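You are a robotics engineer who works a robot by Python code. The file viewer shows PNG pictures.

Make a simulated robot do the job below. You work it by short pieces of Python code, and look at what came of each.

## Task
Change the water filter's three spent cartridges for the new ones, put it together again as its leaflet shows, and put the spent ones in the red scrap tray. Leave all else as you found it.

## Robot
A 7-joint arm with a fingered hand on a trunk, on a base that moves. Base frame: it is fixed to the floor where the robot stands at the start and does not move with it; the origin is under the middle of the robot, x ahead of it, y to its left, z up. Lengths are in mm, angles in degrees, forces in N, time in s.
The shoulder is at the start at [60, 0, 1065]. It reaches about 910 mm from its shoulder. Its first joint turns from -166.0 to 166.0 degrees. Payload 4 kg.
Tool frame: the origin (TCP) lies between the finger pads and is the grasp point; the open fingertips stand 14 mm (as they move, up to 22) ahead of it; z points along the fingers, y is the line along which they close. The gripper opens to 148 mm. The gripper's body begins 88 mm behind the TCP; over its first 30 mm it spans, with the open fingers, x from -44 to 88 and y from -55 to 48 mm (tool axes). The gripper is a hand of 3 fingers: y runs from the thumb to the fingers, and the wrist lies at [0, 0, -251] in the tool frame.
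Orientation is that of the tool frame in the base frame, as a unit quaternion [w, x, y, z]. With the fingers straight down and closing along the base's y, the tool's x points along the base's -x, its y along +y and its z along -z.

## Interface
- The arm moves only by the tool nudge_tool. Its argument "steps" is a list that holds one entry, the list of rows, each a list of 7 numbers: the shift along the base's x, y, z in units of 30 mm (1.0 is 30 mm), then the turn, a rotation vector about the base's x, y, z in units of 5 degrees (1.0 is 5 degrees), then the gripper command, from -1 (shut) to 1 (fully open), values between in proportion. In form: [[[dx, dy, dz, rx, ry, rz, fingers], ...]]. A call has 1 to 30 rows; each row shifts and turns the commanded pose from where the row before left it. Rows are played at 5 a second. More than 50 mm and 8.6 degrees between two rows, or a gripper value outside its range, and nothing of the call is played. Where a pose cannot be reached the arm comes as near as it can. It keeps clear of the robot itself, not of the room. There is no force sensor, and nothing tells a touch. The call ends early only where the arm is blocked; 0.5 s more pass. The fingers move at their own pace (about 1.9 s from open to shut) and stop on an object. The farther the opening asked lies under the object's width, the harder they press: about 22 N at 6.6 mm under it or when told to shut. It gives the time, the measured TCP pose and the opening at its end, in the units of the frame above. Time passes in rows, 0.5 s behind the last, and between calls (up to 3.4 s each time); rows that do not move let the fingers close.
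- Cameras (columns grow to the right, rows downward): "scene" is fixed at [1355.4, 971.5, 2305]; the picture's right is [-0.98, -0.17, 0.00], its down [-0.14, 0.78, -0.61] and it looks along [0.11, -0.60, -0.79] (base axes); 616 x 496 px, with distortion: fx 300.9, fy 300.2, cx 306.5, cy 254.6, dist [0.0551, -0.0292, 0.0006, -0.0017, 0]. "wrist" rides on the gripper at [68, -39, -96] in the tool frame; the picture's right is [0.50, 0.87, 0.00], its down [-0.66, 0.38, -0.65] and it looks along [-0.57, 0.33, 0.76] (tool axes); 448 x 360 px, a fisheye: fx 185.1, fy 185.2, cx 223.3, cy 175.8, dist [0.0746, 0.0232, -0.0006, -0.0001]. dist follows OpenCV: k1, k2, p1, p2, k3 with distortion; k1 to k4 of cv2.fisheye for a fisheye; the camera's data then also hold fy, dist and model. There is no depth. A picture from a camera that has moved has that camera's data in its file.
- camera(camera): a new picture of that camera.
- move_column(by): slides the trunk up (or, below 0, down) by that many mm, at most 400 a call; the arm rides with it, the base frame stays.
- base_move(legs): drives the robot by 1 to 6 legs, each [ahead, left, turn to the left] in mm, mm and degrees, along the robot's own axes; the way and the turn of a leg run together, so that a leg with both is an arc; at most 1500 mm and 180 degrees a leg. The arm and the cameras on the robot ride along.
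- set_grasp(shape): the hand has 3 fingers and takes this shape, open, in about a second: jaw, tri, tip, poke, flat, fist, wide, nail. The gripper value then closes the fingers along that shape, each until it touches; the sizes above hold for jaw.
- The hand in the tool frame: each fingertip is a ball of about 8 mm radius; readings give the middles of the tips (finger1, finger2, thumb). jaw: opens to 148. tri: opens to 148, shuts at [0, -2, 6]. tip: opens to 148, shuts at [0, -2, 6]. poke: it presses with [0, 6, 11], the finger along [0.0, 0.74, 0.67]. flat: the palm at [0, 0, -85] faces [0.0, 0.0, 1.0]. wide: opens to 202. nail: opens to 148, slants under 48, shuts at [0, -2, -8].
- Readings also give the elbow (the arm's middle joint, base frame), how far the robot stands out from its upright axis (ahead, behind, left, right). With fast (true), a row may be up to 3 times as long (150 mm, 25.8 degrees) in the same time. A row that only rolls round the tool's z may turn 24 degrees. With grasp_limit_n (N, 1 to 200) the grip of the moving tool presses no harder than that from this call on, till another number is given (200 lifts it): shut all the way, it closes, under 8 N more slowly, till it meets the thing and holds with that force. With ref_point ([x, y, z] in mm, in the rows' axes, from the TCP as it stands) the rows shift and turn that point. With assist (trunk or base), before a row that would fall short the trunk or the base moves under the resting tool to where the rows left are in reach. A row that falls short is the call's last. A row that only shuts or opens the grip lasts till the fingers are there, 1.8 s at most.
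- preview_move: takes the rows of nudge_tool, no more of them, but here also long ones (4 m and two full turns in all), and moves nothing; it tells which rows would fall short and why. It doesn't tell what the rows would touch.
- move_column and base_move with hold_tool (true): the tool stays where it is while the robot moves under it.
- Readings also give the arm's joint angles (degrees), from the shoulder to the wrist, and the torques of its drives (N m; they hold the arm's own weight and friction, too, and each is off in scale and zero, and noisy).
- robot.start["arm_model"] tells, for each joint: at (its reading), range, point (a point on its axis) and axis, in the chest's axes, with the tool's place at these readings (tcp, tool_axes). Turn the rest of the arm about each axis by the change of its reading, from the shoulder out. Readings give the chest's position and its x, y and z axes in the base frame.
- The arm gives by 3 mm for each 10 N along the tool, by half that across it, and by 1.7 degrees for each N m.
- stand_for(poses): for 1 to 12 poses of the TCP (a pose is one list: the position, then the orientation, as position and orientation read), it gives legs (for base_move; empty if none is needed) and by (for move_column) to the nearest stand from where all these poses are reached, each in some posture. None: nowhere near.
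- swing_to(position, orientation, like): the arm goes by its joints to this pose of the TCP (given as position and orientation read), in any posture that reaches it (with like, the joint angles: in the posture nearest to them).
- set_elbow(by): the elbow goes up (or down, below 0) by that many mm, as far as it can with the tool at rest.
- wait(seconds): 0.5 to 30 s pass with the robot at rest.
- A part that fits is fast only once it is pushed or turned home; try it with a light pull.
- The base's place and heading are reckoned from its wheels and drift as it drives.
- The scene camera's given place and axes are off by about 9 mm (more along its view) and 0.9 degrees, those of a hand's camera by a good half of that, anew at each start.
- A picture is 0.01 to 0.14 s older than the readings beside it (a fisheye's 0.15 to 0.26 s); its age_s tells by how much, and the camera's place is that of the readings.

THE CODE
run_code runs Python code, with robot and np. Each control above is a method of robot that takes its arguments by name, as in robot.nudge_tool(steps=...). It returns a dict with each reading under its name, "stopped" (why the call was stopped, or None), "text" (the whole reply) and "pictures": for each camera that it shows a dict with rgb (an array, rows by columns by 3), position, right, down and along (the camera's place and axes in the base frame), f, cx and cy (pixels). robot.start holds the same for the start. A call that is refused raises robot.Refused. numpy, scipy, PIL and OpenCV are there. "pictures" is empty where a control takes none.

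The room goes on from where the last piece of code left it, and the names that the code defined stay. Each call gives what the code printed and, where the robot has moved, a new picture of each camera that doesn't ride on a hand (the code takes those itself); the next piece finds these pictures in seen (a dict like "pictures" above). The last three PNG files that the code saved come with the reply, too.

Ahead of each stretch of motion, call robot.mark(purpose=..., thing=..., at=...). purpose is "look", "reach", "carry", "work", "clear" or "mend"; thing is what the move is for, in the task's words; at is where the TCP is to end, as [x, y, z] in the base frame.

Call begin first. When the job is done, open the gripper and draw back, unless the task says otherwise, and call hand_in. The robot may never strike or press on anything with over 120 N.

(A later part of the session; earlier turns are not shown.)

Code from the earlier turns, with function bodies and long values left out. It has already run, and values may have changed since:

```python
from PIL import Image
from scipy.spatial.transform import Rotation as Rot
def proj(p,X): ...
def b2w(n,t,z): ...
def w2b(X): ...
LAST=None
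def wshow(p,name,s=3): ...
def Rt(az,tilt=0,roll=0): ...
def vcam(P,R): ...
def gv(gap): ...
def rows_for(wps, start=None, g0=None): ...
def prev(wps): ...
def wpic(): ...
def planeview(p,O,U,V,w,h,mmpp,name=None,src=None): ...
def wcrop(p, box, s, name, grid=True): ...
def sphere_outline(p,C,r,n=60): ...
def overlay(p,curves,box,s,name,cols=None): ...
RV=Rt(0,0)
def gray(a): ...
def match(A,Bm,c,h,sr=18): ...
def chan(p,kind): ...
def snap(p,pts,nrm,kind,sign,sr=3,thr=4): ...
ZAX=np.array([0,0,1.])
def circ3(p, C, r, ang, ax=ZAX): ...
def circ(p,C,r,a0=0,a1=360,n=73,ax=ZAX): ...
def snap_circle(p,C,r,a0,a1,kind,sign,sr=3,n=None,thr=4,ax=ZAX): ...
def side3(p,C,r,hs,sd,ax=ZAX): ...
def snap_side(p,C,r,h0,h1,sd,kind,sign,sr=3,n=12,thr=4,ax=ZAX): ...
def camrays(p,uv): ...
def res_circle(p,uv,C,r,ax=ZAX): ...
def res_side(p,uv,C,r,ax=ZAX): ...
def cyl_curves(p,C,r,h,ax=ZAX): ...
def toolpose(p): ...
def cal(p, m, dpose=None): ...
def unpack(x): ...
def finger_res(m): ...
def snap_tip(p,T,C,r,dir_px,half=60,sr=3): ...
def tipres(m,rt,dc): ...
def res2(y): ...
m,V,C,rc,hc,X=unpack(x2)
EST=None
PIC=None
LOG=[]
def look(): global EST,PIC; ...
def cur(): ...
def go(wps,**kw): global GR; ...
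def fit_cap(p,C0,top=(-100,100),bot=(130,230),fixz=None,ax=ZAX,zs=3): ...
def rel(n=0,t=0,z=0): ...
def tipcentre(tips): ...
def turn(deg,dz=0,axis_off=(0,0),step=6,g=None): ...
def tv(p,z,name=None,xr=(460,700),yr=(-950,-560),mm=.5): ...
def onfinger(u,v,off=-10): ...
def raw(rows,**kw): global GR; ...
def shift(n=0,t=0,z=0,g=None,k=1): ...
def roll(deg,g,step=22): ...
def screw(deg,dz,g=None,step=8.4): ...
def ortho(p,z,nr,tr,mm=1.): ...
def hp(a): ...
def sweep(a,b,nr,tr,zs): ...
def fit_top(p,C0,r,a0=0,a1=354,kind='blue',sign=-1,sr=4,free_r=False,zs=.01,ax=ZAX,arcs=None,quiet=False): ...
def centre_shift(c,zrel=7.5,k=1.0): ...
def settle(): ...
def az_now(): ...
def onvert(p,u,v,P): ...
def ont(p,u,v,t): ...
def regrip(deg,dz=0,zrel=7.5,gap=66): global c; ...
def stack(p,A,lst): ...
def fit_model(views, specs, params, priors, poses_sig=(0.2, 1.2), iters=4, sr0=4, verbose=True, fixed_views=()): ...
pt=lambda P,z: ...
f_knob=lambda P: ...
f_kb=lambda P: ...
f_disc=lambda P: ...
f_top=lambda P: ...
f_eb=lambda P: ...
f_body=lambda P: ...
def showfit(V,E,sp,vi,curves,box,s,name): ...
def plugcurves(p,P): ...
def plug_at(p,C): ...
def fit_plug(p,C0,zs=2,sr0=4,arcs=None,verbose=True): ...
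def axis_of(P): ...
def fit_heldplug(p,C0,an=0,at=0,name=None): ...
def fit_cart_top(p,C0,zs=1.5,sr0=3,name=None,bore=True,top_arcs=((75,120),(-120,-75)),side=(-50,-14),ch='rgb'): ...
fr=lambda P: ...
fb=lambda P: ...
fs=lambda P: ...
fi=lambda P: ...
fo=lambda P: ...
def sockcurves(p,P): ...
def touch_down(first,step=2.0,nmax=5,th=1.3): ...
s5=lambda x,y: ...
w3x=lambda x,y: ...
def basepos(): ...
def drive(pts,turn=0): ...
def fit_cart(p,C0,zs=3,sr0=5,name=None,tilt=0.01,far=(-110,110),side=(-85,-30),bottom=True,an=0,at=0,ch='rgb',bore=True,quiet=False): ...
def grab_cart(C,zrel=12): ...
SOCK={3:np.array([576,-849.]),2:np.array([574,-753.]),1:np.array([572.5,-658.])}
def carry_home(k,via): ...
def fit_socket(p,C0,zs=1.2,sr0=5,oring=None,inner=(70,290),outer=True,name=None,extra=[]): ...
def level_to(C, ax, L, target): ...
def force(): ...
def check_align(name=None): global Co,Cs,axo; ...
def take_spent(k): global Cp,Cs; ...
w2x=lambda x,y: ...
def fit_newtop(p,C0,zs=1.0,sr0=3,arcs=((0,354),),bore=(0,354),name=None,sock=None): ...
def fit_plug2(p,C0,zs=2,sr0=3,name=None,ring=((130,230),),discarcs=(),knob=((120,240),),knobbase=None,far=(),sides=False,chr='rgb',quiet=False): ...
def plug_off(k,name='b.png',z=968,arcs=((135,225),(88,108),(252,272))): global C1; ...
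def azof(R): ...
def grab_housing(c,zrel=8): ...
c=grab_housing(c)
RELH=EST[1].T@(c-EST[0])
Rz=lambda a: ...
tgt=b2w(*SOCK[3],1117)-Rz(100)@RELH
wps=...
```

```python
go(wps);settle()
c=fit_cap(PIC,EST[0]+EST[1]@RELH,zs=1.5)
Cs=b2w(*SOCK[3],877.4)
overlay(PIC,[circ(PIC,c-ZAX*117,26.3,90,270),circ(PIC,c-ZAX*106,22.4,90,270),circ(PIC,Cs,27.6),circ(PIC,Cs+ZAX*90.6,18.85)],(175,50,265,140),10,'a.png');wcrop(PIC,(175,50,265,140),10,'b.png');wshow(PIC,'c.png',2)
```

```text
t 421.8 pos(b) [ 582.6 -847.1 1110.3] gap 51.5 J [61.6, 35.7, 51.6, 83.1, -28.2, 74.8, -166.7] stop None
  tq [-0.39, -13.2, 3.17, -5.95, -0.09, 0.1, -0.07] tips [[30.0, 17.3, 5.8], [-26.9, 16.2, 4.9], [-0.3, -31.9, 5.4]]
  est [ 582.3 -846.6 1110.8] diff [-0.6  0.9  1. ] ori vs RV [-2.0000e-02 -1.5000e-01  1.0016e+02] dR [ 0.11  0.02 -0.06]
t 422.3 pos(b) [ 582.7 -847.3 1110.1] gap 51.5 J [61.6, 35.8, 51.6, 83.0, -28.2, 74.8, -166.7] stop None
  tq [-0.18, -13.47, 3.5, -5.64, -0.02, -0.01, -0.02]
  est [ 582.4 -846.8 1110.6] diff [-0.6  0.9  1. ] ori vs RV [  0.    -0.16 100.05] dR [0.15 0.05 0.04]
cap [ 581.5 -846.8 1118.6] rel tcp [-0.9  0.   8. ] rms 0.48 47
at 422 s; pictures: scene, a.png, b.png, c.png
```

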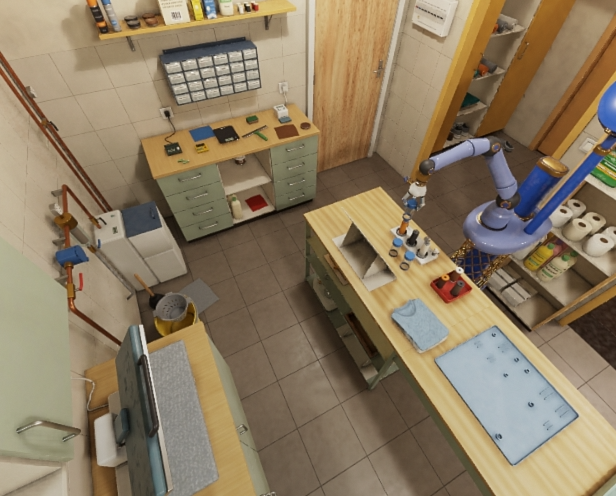

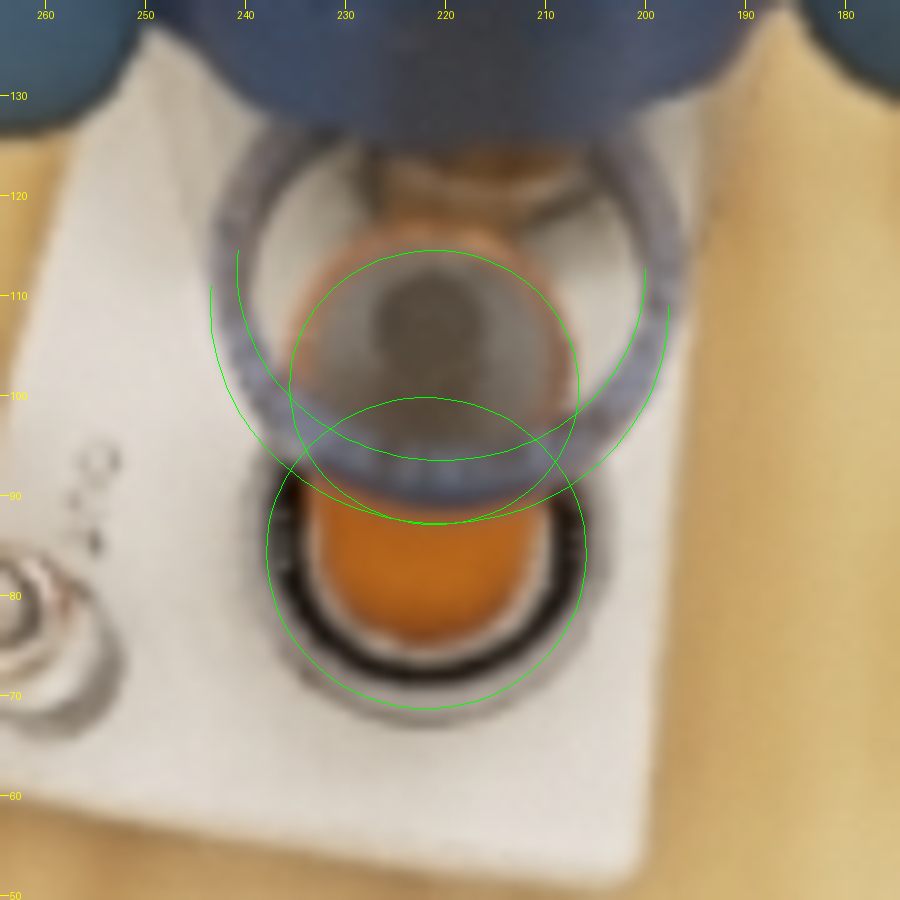

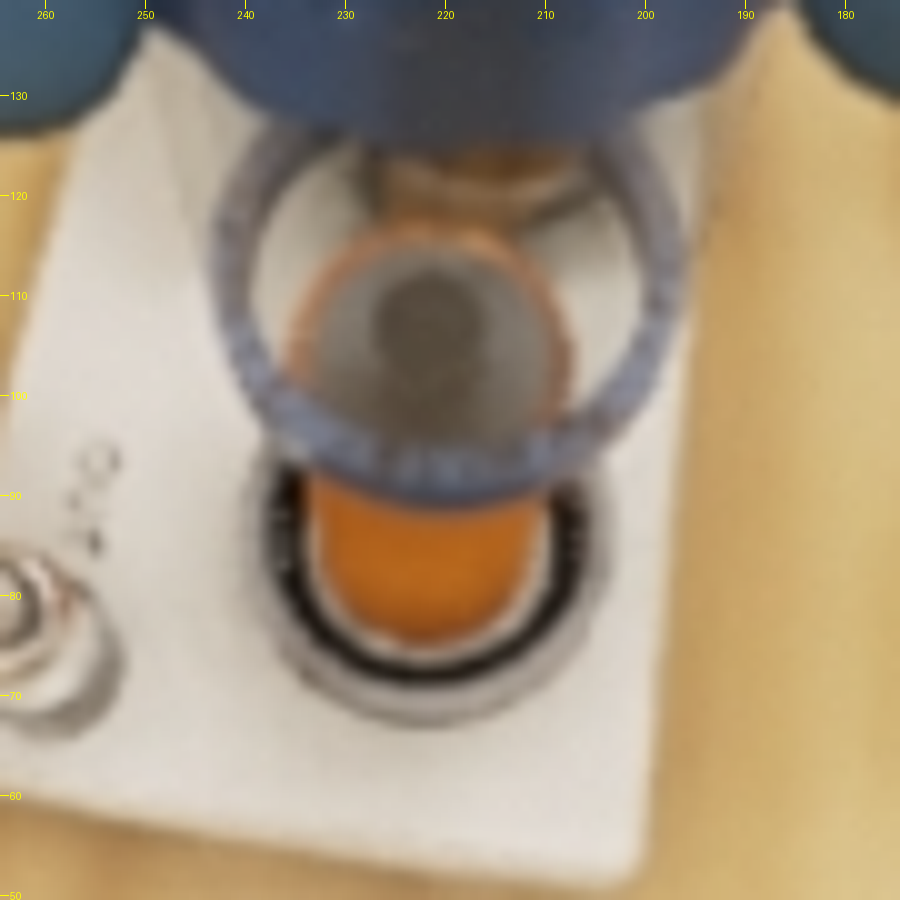

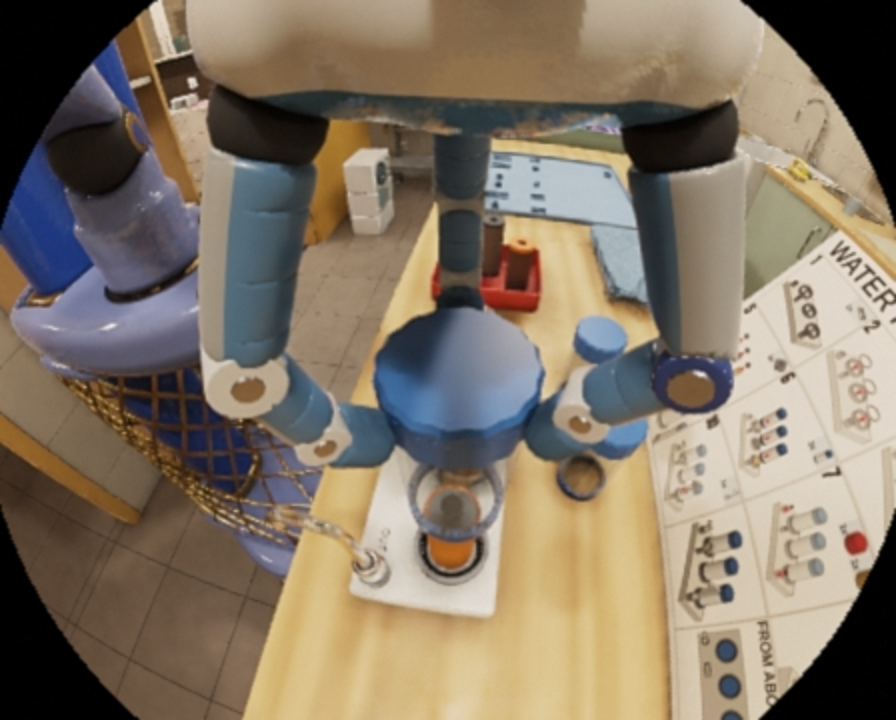

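```python
CO=dict(ro=26.3,ri=22.4,h=11)
def fit_collar(p,C0,name=None,sr0=3,free=False,zs=.3,outer=((60,115),(245,300)),inner=((60,120),(240,300)),bot=((150,210),),extra=[]):
    # C0: centre of the collar's bottom
    b=w2b(C0);g=lambda dz,k:(lambda P:(b2w(P['n'],P['t'],P['z']+dz*P['h']),P[k]))
    sp=[(0,'c',g(1,'ro'),a,'rgb',0) for a in outer]+[(0,'c',g(1,'ri'),a,'rgb',0) for a in inner]+[(0,'c',g(0,'ro'),a,'rgb',0) for a in bot]
    s=1 if free else .02
    P,V,E=fit_model([p],sp,dict(n=b[0],t=b[1],z=b[2],**CO),{'z':(b[2],zs),'ro':(CO['ro'],s),'ri':(CO['ri'],s),'h':(CO['h'],s*3)},fixed_views=(0,),sr0=sr0,verbose=False)
    C=b2w(P['n'],P['t'],P['z']);print('collar',w2b(C).round(1),'rel',w2b(C-p['tcp']).round(1),{k:round(P[k],2) for k in CO},[len(e) for e in E])
    if name:
        u,v=proj(p,C)[0].round().astype(int);showfit(V,E,sp,0,[circ(p,C+ZAX*P['h'],P['ro']),circ(p,C+ZAX*P['h'],P['ri']),circ(p,C,P['ro'],90,270)]+extra,(u-42,v-42,u+42,v+42),11,name)
    return C
K=fit_collar(PIC,c-ZAX*117,'a.png',free=True)
Ct=fit_newtop(PIC,b2w(*SOCK[3],968)+b2w(0,3,0),zs=.1,arcs=((-100,100),),bore=None,name='b.png')
Cs=fit_socket(PIC,b2w(*SOCK[3],877.4)+b2w(0,3,0),sr0=3,inner=(80,280),name='c.png')
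```

```text
collar [ 582.  -845.1 1001.6] rel [  -0.4    1.8 -109. ] {'ro': np.float64(26.78), 'ri': np.float64(21.63), 'h': np.float64(6.04)} [9, 9, 10, 10, 10]
new top [ 580.1 -842.1  968. ] rel [  -2.3    4.7 -142.6] bore r 6.0 [33]
socket [ 580.7 -842.3  877.8] rel [  -1.7    4.5 -232.8] [33, 5, 5, 10]
at 422 s; pictures: a.png, b.png, c.png
```

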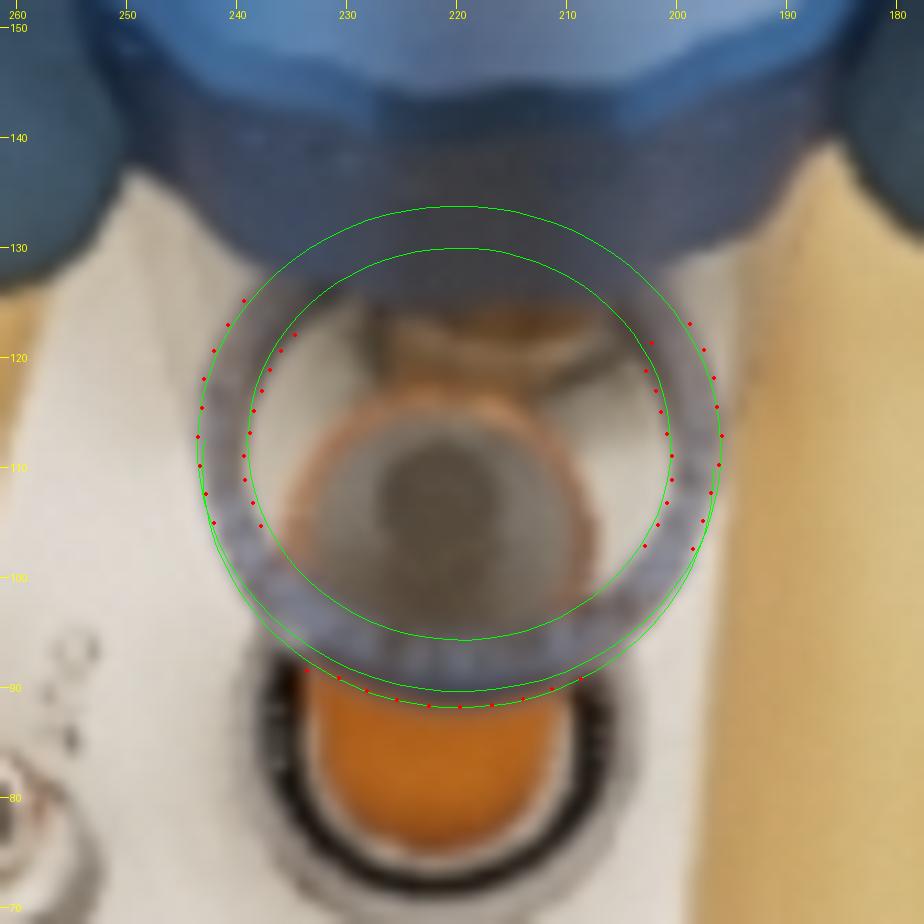

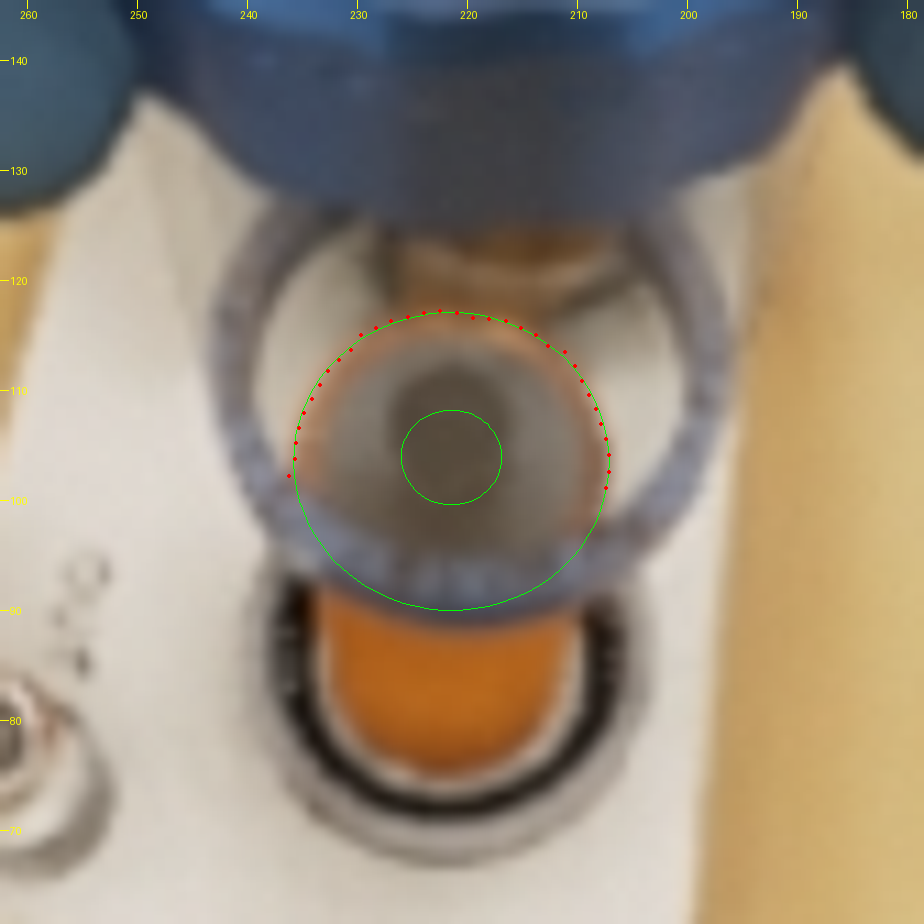

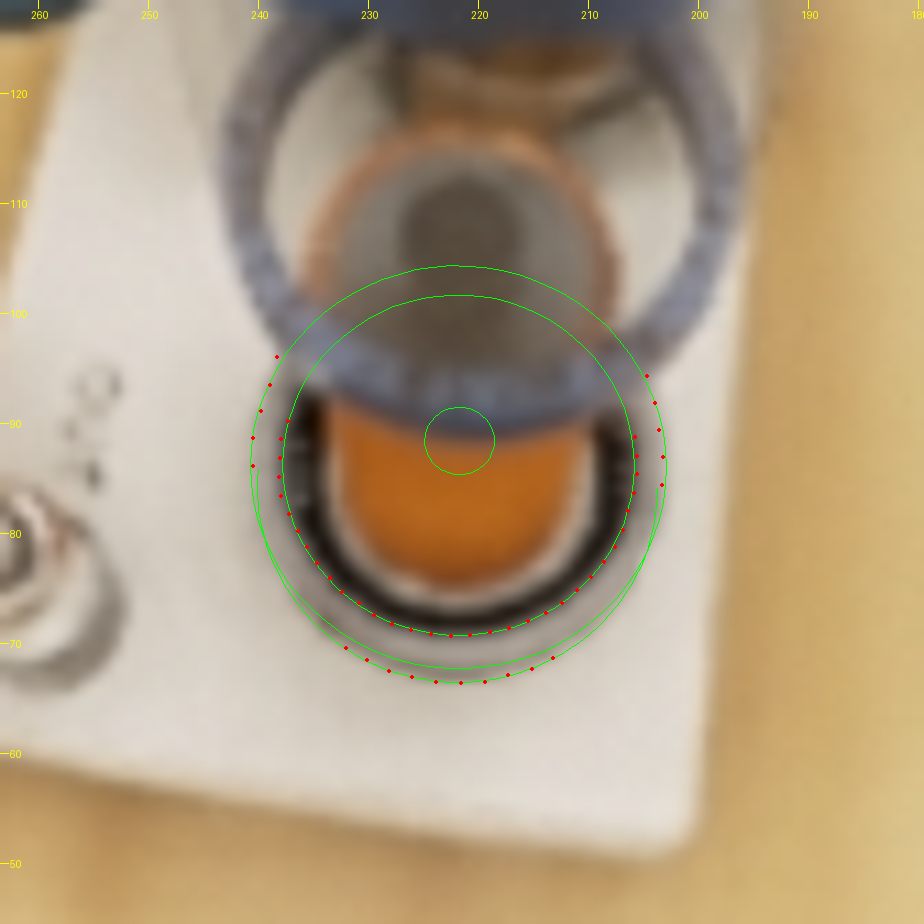

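```python
CO=dict(ro=26.7,ri=21.7,h=7)
T0=LAST['joint torques']
raw(shift(-1.5,2.6,-12)+shift(0,0,-15,None,2));settle()
c=fit_cap(PIC,EST[0]+EST[1]@RELH,zs=1)
K=fit_collar(PIC,c-ZAX*117+b2w(.5,1.7,0),'a.png',inner=((75,105),(255,285)))
Cs=fit_socket(PIC,Cs,sr0=3,inner=(90,270),name='c.png')
print('offset',w2b(Cs-K).round(2),'F',force())
```

```text
t 423.2 pos(b) [ 581.2 -843.9 1083.4] gap 51.5 J [61.4, 36.8, 50.7, 86.4, -29.2, 70.8, -165.3] stop None
  tq [-0.08, -14.1, 3.75, -5.35, -0.03, -0.08, -0.05] tips [[30.0, 17.3, 5.8], [-26.9, 16.2, 4.9], [-0.3, -31.9, 5.4]]
  est [ 581.2 -843.3 1083.6] diff [-0.1  1.1  0.3] ori vs RV [ 3.0000e-02 -7.0000e-02  1.0003e+02] dR [0.06 0.18 0.01]
t 423.7 pos(b) [ 581.1 -843.8 1083.5] gap 51.5 J [61.4, 36.7, 50.7, 86.4, -29.2, 70.8, -165.3] stop None
  tq [-0.2, -13.84, 3.59, -5.53, -0.03, -0.01, -0.04]
  est [ 581.1 -843.3 1083.7] diff [-0.   1.1  0.4] ori vs RV [ 1.0000e-02 -8.0000e-02  1.0004e+02] dR [0.05 0.15 0.03]
cap [ 580.1 -843.1 1091.7] rel tcp [-0.9  0.2  7.9] rms 0.43 47
collar [ 580.7 -841.5  974.7] rel [  -0.4    1.7 -109. ] {'ro': np.float64(26.7), 'ri': np.float64(21.7), 'h': np.float64(7.0)} [9, 9, 5, 5, 10]
socket [ 579.9 -842.4  877.5] rel [  -1.2    0.8 -206.2] [30, 5, 6, 10]
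offset [ -0.82  -0.9  -97.13] F -0.1
at 424 s; pictures: scene, a.png, c.png
```

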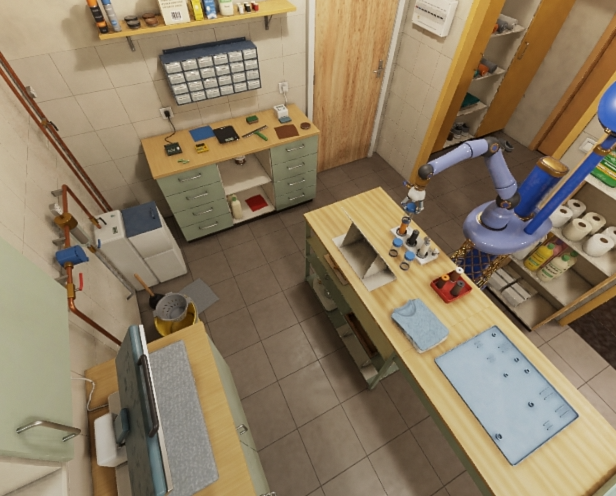

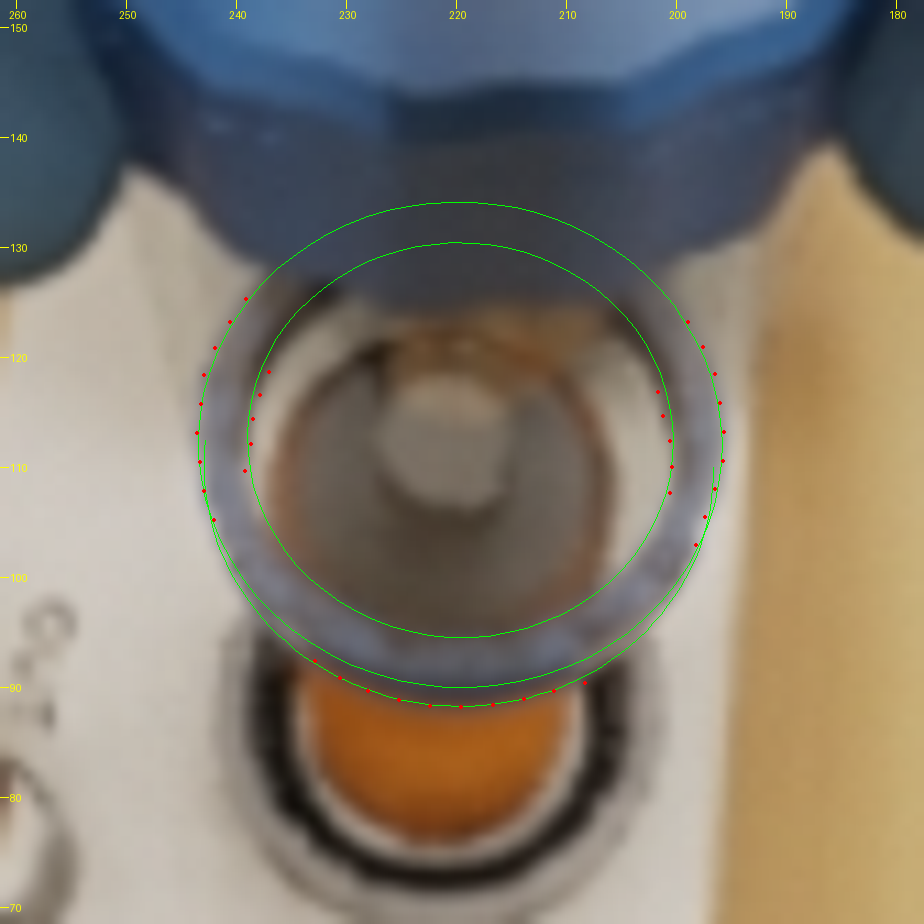

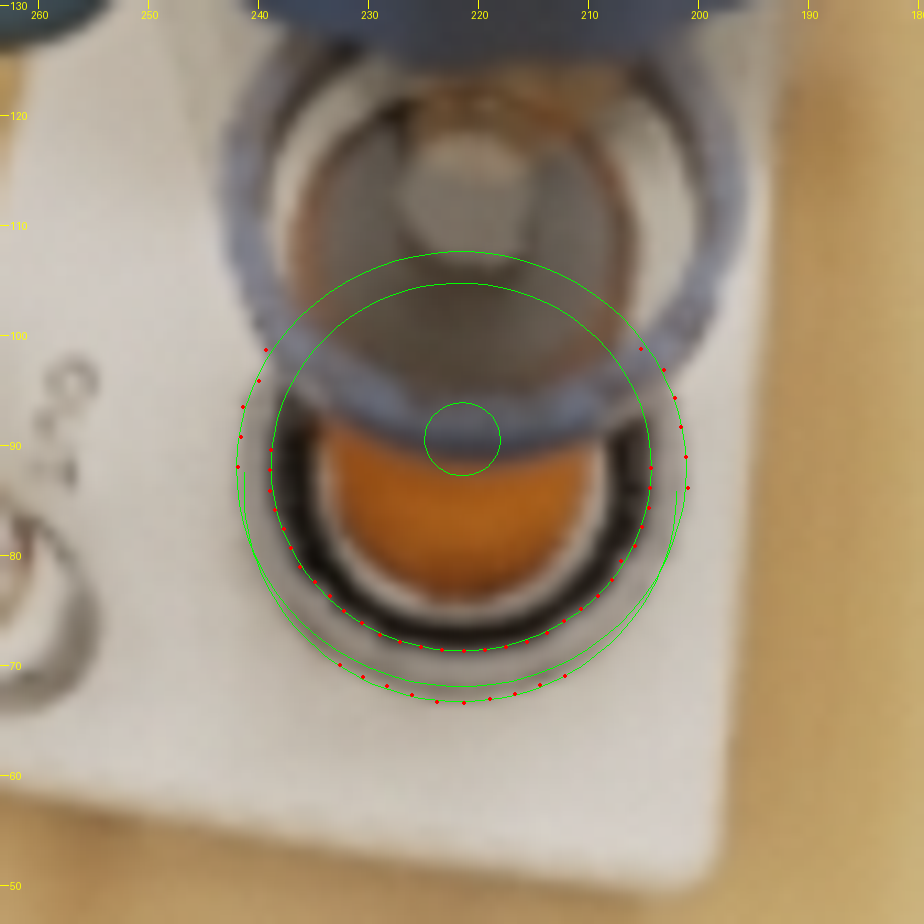

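```python
def hous_off(name='a.png',inner=(120,240)):
    global c,K,Cs
    c=fit_cap(PIC,EST[0]+EST[1]@RELH,zs=1)
    K=fit_collar(PIC,c-ZAX*117+EST[1]@RELK,name,inner=(),bot=((150,210),))
    Cs=fit_socket(PIC,Cs,sr0=2,inner=inner,name='c.png')
    d=w2b(Cs-K);print('offset',d.round(2),'tilt mm',w2b(c-K)[:2].round(1),'F',force());return d
RELK=EST[1].T@(K-(c-ZAX*117))
raw(shift(-.9,-.6,-4)+shift(0,0,-12,None,3));print(force())
if force()<2:
    raw(shift(0,0,-70,None,5));settle();d=hous_off()
    wcrop(PIC,(175,65,265,150),10,'b.png')
```

```text
t 425.0 pos(b) [ 579.  -843.7 1067.5] gap 51.5 J [61.5, 37.5, 50.0, 88.2, -29.9, 68.5, -164.8] stop None
  tq [-0.64, -13.41, 3.38, -5.68, -0.1, 0.08, -0.03] tips [[30.0, 17.3, 5.8], [-26.9, 16.2, 4.9], [-0.3, -31.9, 5.4]]
  est [ 579.5 -843.6 1067.6] diff [1.1 0.2 0.3] ori vs RV [-4.0000e-02 -9.0000e-02  1.0001e+02] dR [ 0.01  0.07 -0.03]
-0.0
t 426.3 pos(b) [ 579.3 -843.6  996. ] gap 51.5 J [60.1, 43.3, 47.3, 93.1, -35.5, 59.8, -160.7] stop None
  tq [0.03, -15.09, 4.01, -4.78, -0.04, -0.08, 0.01] tips [[30.0, 17.3, 5.8], [-26.9, 16.2, 4.9], [-0.3, -31.9, 5.4]]
  est [ 580.  -843.2  995.6] diff [ 1.3  0.9 -0.8] ori vs RV [ 1.6000e-01 -7.0000e-02  1.0002e+02] dR [ 0.05  0.06 -0.01]
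t 426.8 pos(b) [ 579.4 -843.8  996.5] gap 51.5 J [60.1, 43.2, 47.3, 93.1, -35.5, 59.8, -160.7] stop None
  tq [-0.17, -14.92, 4.02, -4.98, -0.03, -0.01, -0.04]
  est [ 580.1 -843.3  996.1] diff [ 1.3  1.  -0.8] ori vs RV [ 2.0000e-02 -1.1000e-01  1.0001e+02] dR [ 0.11  0.13 -0.03]
cap [ 579.1 -843.3 1004.2] rel tcp [-1.   0.1  8.1] rms 0.53 47
collar [ 580.5 -842.   887.5] rel [   0.4    1.3 -108.6] {'ro': np.float64(26.71), 'ri': np.float64(21.7), 'h': np.float64(7.01)} [9, 9, 10]
socket [ 579.9 -842.9  878.5] rel [-1.000e-01  4.000e-01 -1.176e+02] [20, 6, 6, 10]
offset [-0.55 -0.96 -8.96] tilt mm [-1.4 -1.3] F 0.0
at 427 s; pictures: scene, a.png, c.png, b.png
```

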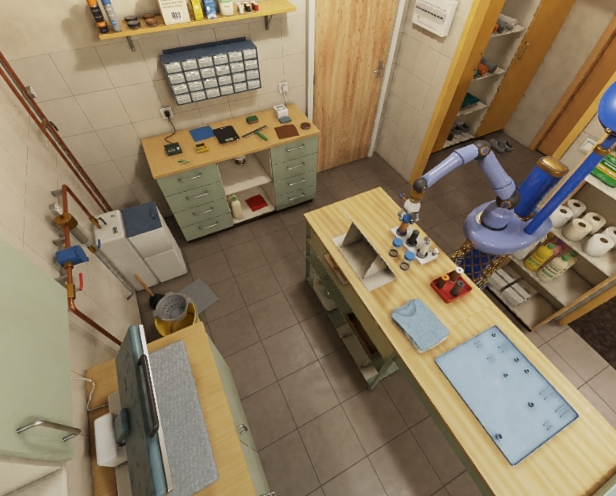

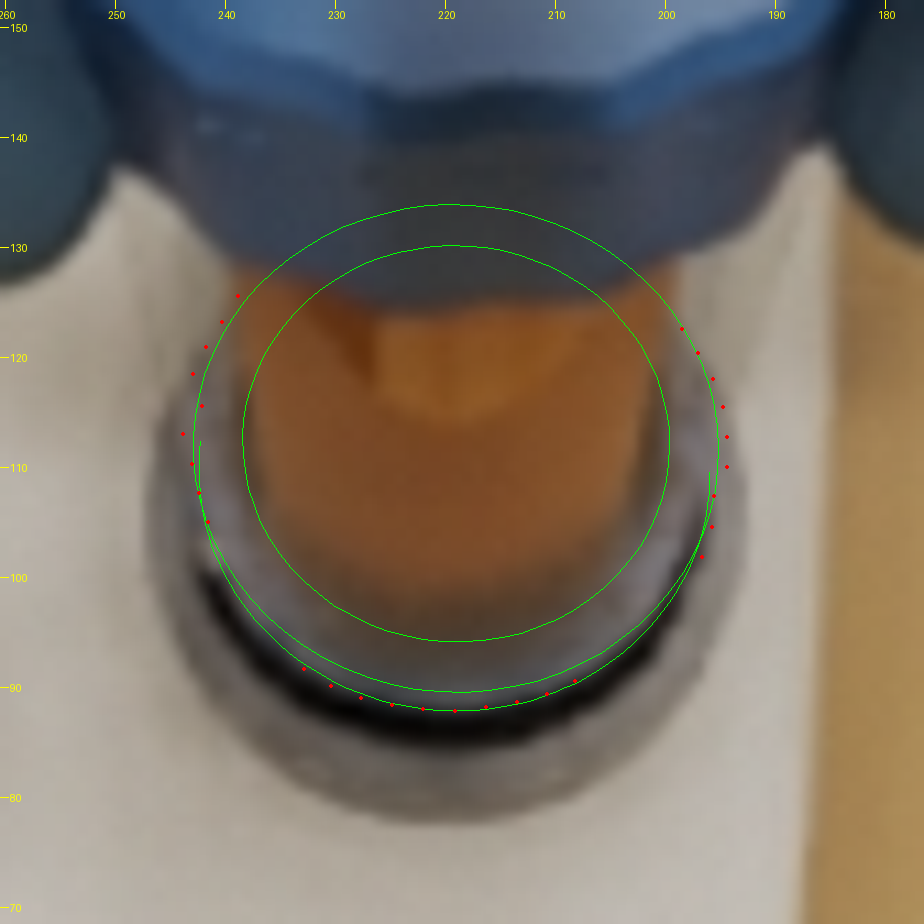

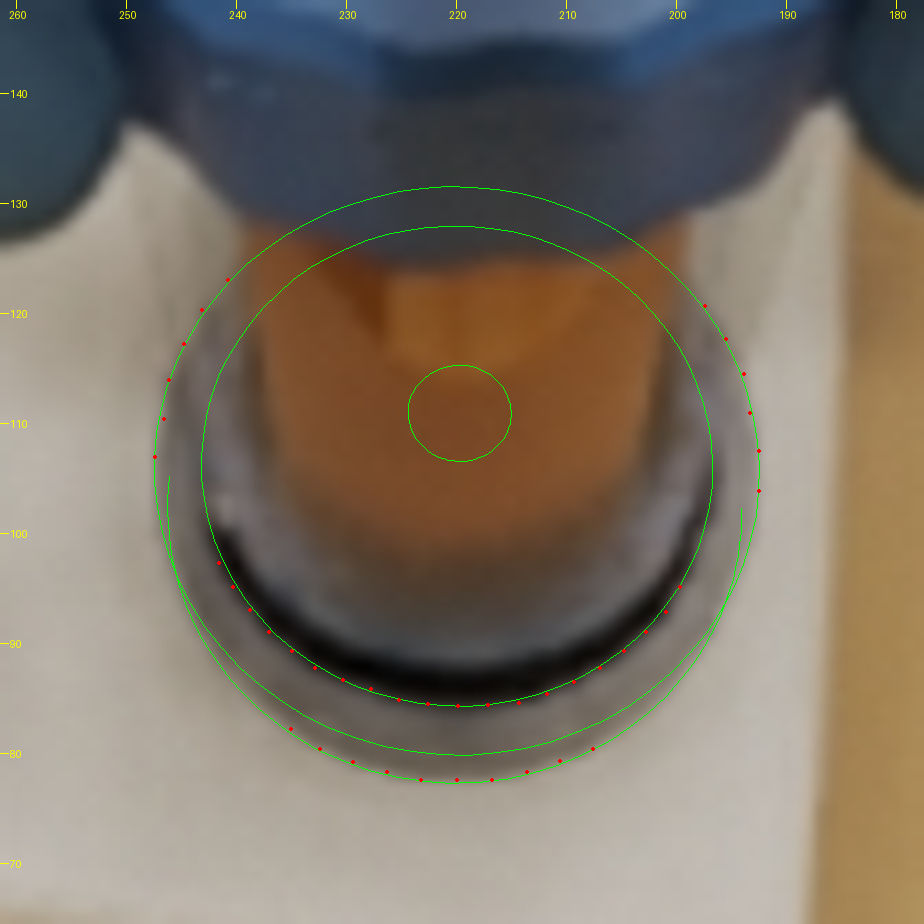

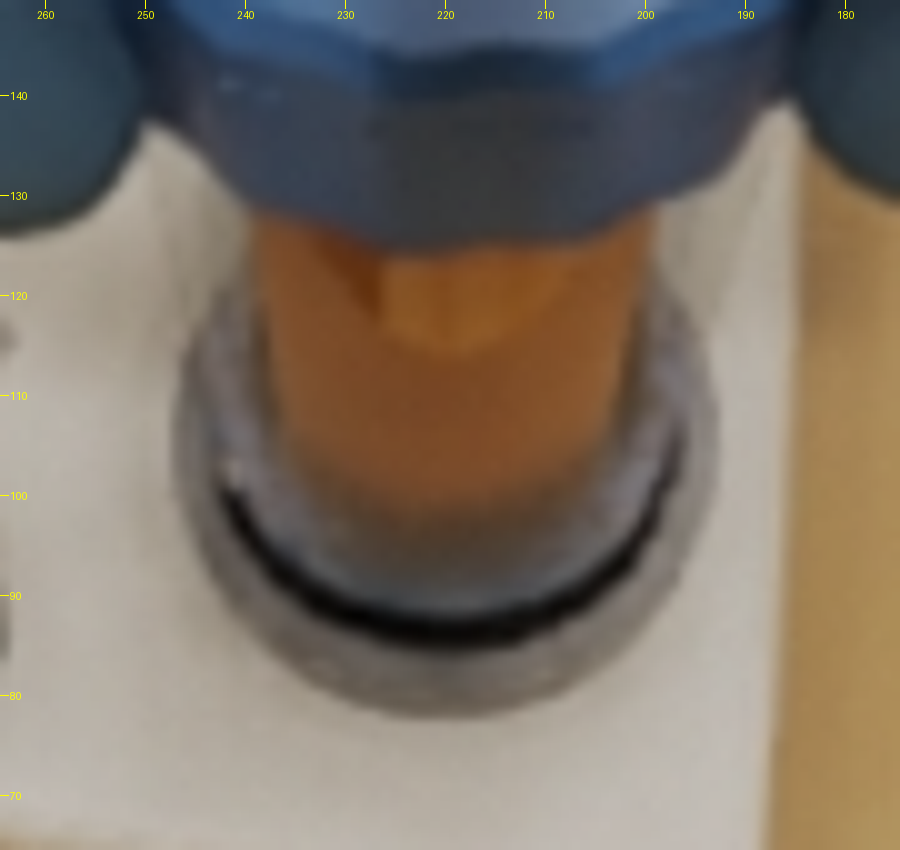

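```python
raw(shift(-.1,-.5,-3)+shift(0,0,-5,None,2)+shift());print('F',force())
for k in range(4):
    if force()>2.5: break
    raw(shift(0,0,-1.5)+shift());print('F',force())
c=fit_cap(PIC,EST[0]+EST[1]@RELH,zs=1)
ims=[wcrop(p,(175,65,265,150),7,None) for p in (PIC,LOG[82])];W=Image.new('RGB',(1260,595));W.paste(ims[0],(0,0));W.paste(ims[1],(630,0));W.save('a.png')
fit_cap(LOG[82],LOG[82]['tcp']+ZAX*7,zs=2)
```

```text
t 427.9 pos(b) [ 581.3 -843.9  988.6] gap 51.5 J [59.7, 44.0, 46.8, 93.2, -36.1, 58.9, -160.4] stop None
  tq [-0.34, -15.32, 4.32, -5.18, 0.12, -0.02, -0.09] tips [[28.6, 17.8, 4.8], [-27.9, 15.2, 5.2], [-0.3, -31.9, 5.4]]
  est [ 581.3 -843.9  988.2] diff [ 0.   0.1 -0.7] ori vs RV [-7.0000e-02 -1.2000e-01  1.0001e+02] dR [ 0.02 -0.01 -0.04]
F -0.7
t 428.4 pos(b) [ 580.4 -844.3  986.6] gap 51.5 J [59.6, 44.1, 46.6, 93.3, -36.2, 58.8, -160.3] stop None
  tq [-0.16, -15.31, 4.15, -5.22, -0.15, -0.48, -0.01] tips [[29.4, 17.5, 5.0], [-27.2, 16.1, 5.6], [-0.3, -31.9, 5.4]]
  est [ 580.7 -843.5  986.2] diff [ 0.5  1.5 -0.8] ori vs RV [-1.0000e-02 -9.0000e-02  1.0004e+02] dR [0.04 0.1  0.03]
F -0.8
t 428.9 pos(b) [ 580.6 -844.3  986.4] gap 51.2 J [59.5, 44.2, 46.6, 93.2, -36.3, 58.8, -160.2] stop None
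  tq [-0.39, -14.02, 3.77, -5.2, -0.18, -0.64, -0.04] tips [[28.7, 18.2, 4.7], [-27.2, 16.1, 5.6], [-0.3, -31.9, 5.4]]
  est [ 580.9 -843.6  986. ] diff [ 0.5  1.5 -0.9] ori vs RV [-4.0000e-02 -9.0000e-02  1.0004e+02] dR [0.   0.07 0.02]
F 0.4
t 429.4 pos(b) [ 580.7 -844.4  986.2] gap 51.2 J [59.6, 44.3, 46.5, 93.2, -36.3, 58.7, -160.3] stop None
  tq [0.41, -12.8, 2.68, -4.99, -0.5, -0.58, -0.06] tips [[28.7, 18.2, 4.7], [-27.2, 16.1, 5.6], [-0.4, -30.3, 5.3]]
  est [ 581.  -843.6  985.8] diff [ 0.5  1.5 -0.8] ori vs RV [-5.0000e-02 -1.0000e-01  1.0004e+02] dR [0.   0.04 0.03]
F 1.8
t 429.9 pos(b) [ 580.1 -844.7  985.7] gap 51.2 J [59.6, 44.2, 46.5, 93.3, -36.3, 58.6, -160.2] stop None
  tq [0.84, -11.76, 1.99, -3.47, -0.37, -0.19, -0.08] tips [[28.7, 18.2, 4.7], [-27.2, 16.1, 5.6], [0.2, -32.6, 4.7]]
  est [ 581.  -844.1  985.2] diff [ 1.7  1.1 -1. ] ori vs RV [-1.5000e-01 -8.0000e-02  1.0004e+02] dR [ 0.09 -0.01  0.03]
F 5.7
cap [ 579.5 -843.7  993.8] rel tcp [-1.5  0.4  8.7] rms 0.55 44
cap [ 574.6 -848.   998.3] rel tcp [-0.3 -0.4  8.3] rms 0.49 49
at 430 s; pictures: scene, a.png
```

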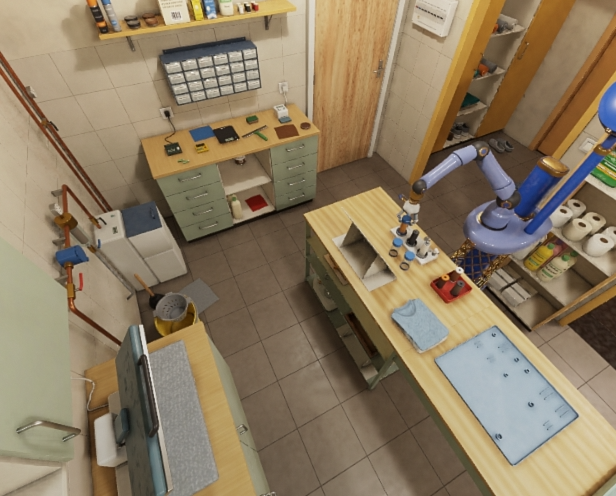

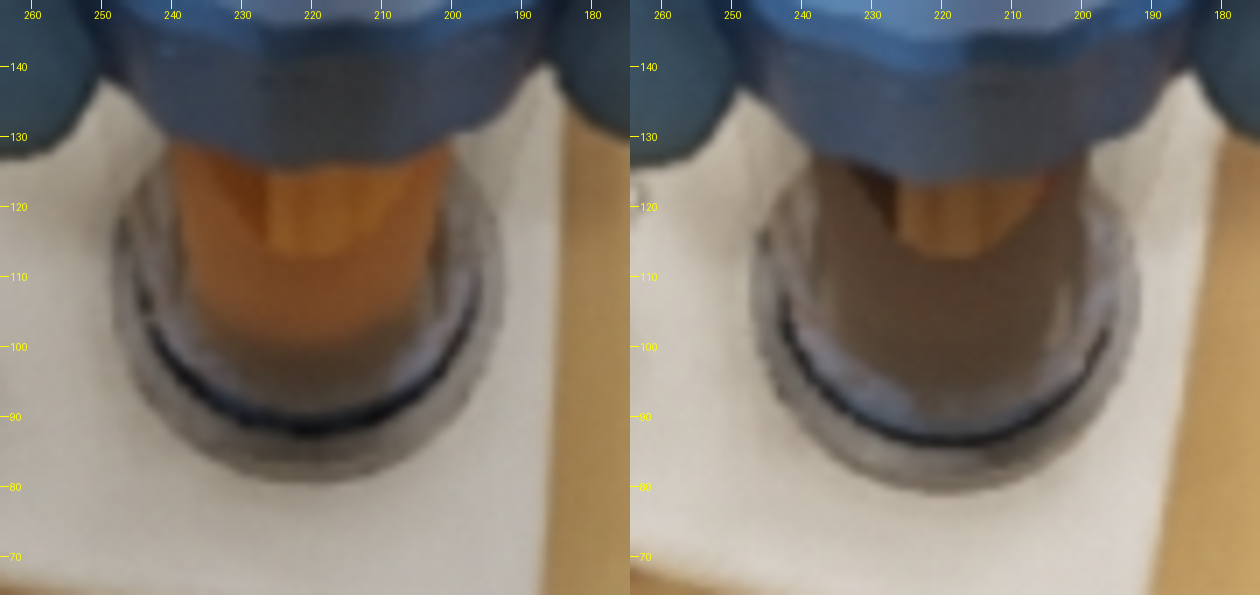

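```python
robot.mark(purpose="work",thing="screw the third housing home",at=list(map(float,rel(0,0,-6))))
rows=screw(-362,-1.2,-1,step=16)
t=robot.preview_move(steps=[[[float(x) for x in r] for r in rows]])['text'];print(t)
if t.startswith('every row'):
    raw(rows,fast=True);settle()
    c=fit_cap(PIC,EST[0]+ZAX*8.5,zs=3);Cs=fit_socket(PIC,Cs,sr0=3,inner=(130,230));print('cap above ring',w2b(c-Cs).round(1))
    wcrop(PIC,(165,65,275,215),7,'a.png')
```

```text
every row is in reach
fingertips at the last pose, as now bent (base frame): [[952.0, -383.0, 975.0], [941.0, -327.0, 975.0], [994.0, -343.0, 975.0]]
t 435.0 pos(b) [ 579.8 -843.   984.2] gap 51.9 J [1.6, 41.4, -38.2, 93.1, 29.9, 56.2, 153.2] stop None
  tq [0.44, -11.82, -3.54, -3.64, -0.06, -0.85, 0.01] tips [[29.0, 16.5, 4.9], [-27.2, 16.1, 5.6], [0.2, -32.6, 4.7]]
  est [ 580.7 -843.3  983.3] diff [ 1.7 -0.6 -1.9] ori vs RV [ 0.17 -0.44 98.14] dR [-0.01 -0.03 -0.02]
t 435.5 pos(b) [ 579.8 -843.   984.2] gap 51.9 J [1.5, 41.3, -38.2, 93.3, 30.0, 56.0, 153.3] stop None
  tq [0.6, -11.33, -3.19, -3.95, -0.06, -0.9, 0.01]
  est [ 580.4 -843.2  983.7] diff [ 1.2 -0.3 -0.9] ori vs RV [ 3.000e-02 -3.500e-01  9.801e+01] dR [-0.06 -0.05  0.04]
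cap [ 579.3 -842.2  992.5] rel tcp [-1.2  0.9  8.8] rms 0.48 46
socket [ 579.4 -842.   878.4] rel [  -1.     1.2 -105.3] [16, 6, 6, 10]
cap above ring [-1.000e-01 -3.000e-01  1.141e+02]
at 435 s; pictures: scene, a.png
```

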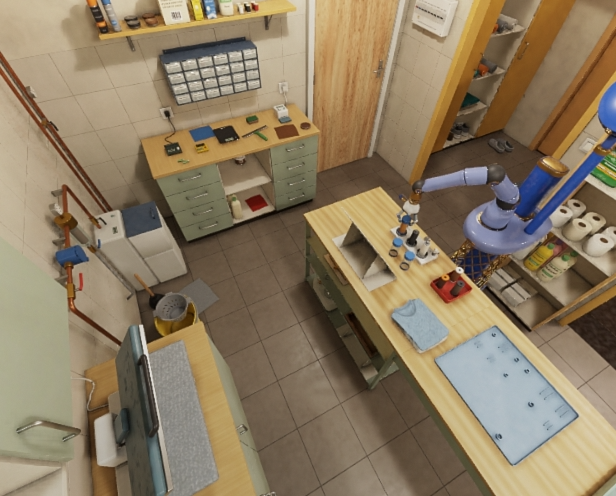

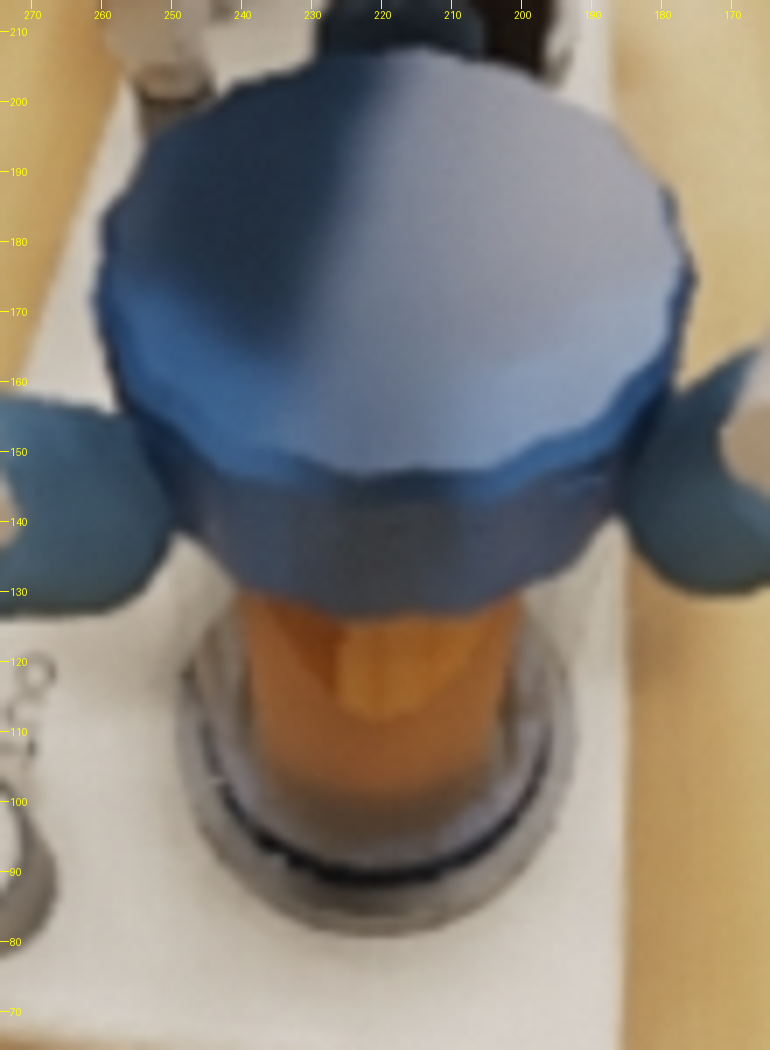

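```python
for i in (71,73,76,77,80):
    p=LOG[i];cc=fit_cap(p,p['tcp']+ZAX*8,zs=3);ss=fit_socket(p,b2w(*w2b(cc)[:2],877.4),sr0=3,inner=(130,230));print(i,w2b(cc-ss).round(1))
regrip(364,2.0,zrel=8,gap=66);settle()
c=fit_cap(PIC,EST[0]+ZAX*8,zs=3);Cs=fit_socket(PIC,Cs,sr0=3,inner=(130,230));print('cap above ring',w2b(c-Cs).round(1))
wcrop(PIC,(165,65,275,215),7,'a.png')
```

```text
cap [ 574.6 -847.7  988.7] rel tcp [-0.9  0.8  7.4] rms 0.57 48
socket [ 575.2 -847.3  878.2] rel [  -0.3    1.2 -103.2] [16, 6, 6, 10]
71 [ -0.6  -0.4 110.5]
cap [ 574.1 -846.9  990.7] rel tcp [-0.9 -0.7  8. ] rms 0.45 48
socket [ 574.2 -846.1  877.8] rel [  -0.8    0.  -104.9] [16, 6, 6, 10]
73 [-1.000e-01 -7.000e-01  1.128e+02]
cap [ 574.4 -847.8  990.8] rel tcp [-0.1  0.2  8. ] rms 0.44 47
socket [ 574.6 -847.6  878.4] rel [ 1.000e-01  5.000e-01 -1.043e+02] [16, 6, 6, 10]
76 [ -0.2  -0.3 112.4]
cap [ 573.9 -846.7  992.6] rel tcp [0.6 0.1 8. ] rms 0.45 49
socket [ 574.1 -846.2  878.2] rel [   0.9    0.6 -106.4] [16, 6, 6, 10]
77 [ -0.3  -0.5 114.4]
cap [ 574.3 -846.7  992. ] rel tcp [-0.2  0.1  8.4] rms 0.5 47
socket [ 574.6 -846.5  877.8] rel [ 1.000e-01  4.000e-01 -1.059e+02] [16, 6, 6, 10]
80 [ -0.3  -0.2 114.3]
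t 440.4 pos(b) [ 580.1 -846.1  983. ] gap 65.1 J [59.6, 44.3, 46.1, 93.2, -36.0, 58.3, -162.8] stop None
  tq [-0.3, -15.07, 4.2, -4.5, 0.06, -0.05, -0.05] tips [[34.7, 21.0, 6.0], [-35.4, 19.8, 5.9], [-0.5, -40.2, 6.6]]
  est [ 580.1 -846.   983. ] diff [-0.  0.  0.] ori vs RV [ 7.0000e-02 -2.4000e-01  1.0198e+02] dR [ 0.11 -0.02  0.15]
t 440.9 pos(b) [ 580.4 -846.1  983. ] gap 65.1 J [59.4, 44.3, 46.0, 93.2, -36.0, 58.4, -162.6] stop None
  tq [-0.29, -14.72, 3.72, -4.51, 0.02, -0.06, 0.02]
  est [ 580.6 -845.9  983.2] diff [0.5 0.4 0.5] ori vs RV [ 5.0000e-02 -9.0000e-02  1.0194e+02] dR [-0.04 -0.09  0.06]
cap [ 579.2 -843.3  992.7] rel tcp [-1.4  2.6  9.5] rms 0.46 49
t 442.3 pos(b) [ 579.7 -844.5  983.3] gap 50.3 J [59.3, 43.9, 46.1, 93.6, -35.9, 58.3, -162.3] stop None
  tq [-0.72, -14.43, 3.93, -4.47, 0.11, 0.18, 0.0] tips [[28.3, 17.7, 5.5], [-28.3, 16.1, 5.2], [0.3, -32.3, 5.5]]
  est [ 580.5 -843.3  983.2] diff [ 1.7  2.4 -0.1] ori vs RV [-4.0000e-02 -1.3000e-01  1.0186e+02] dR [-0.15 -0.05 -0.09]
t 442.8 pos(b) [ 579.6 -844.4  983.2] gap 50.4 J [59.3, 43.9, 46.0, 93.6, -36.0, 58.2, -162.3] stop None
  tq [-0.43, -14.7, 3.96, -4.45, 0.15, 0.21, 0.0]
  est [ 580.5 -843.2  983.2] diff [ 1.8  2.4 -0.1] ori vs RV [-5.0000e-02 -1.2000e-01  1.0186e+02] dR [-0.18 -0.05 -0.09]
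cap [ 579.5 -843.2  991.8] rel tcp [-0.9  0.1  8.7] rms 0.51 47
socket [ 580.1 -842.5  877.4] rel [  -0.4    0.7 -105.8] [16, 6, 6, 10]
cap above ring [ -0.5  -0.6 114.5]
at 443 s; pictures: scene, a.png
```

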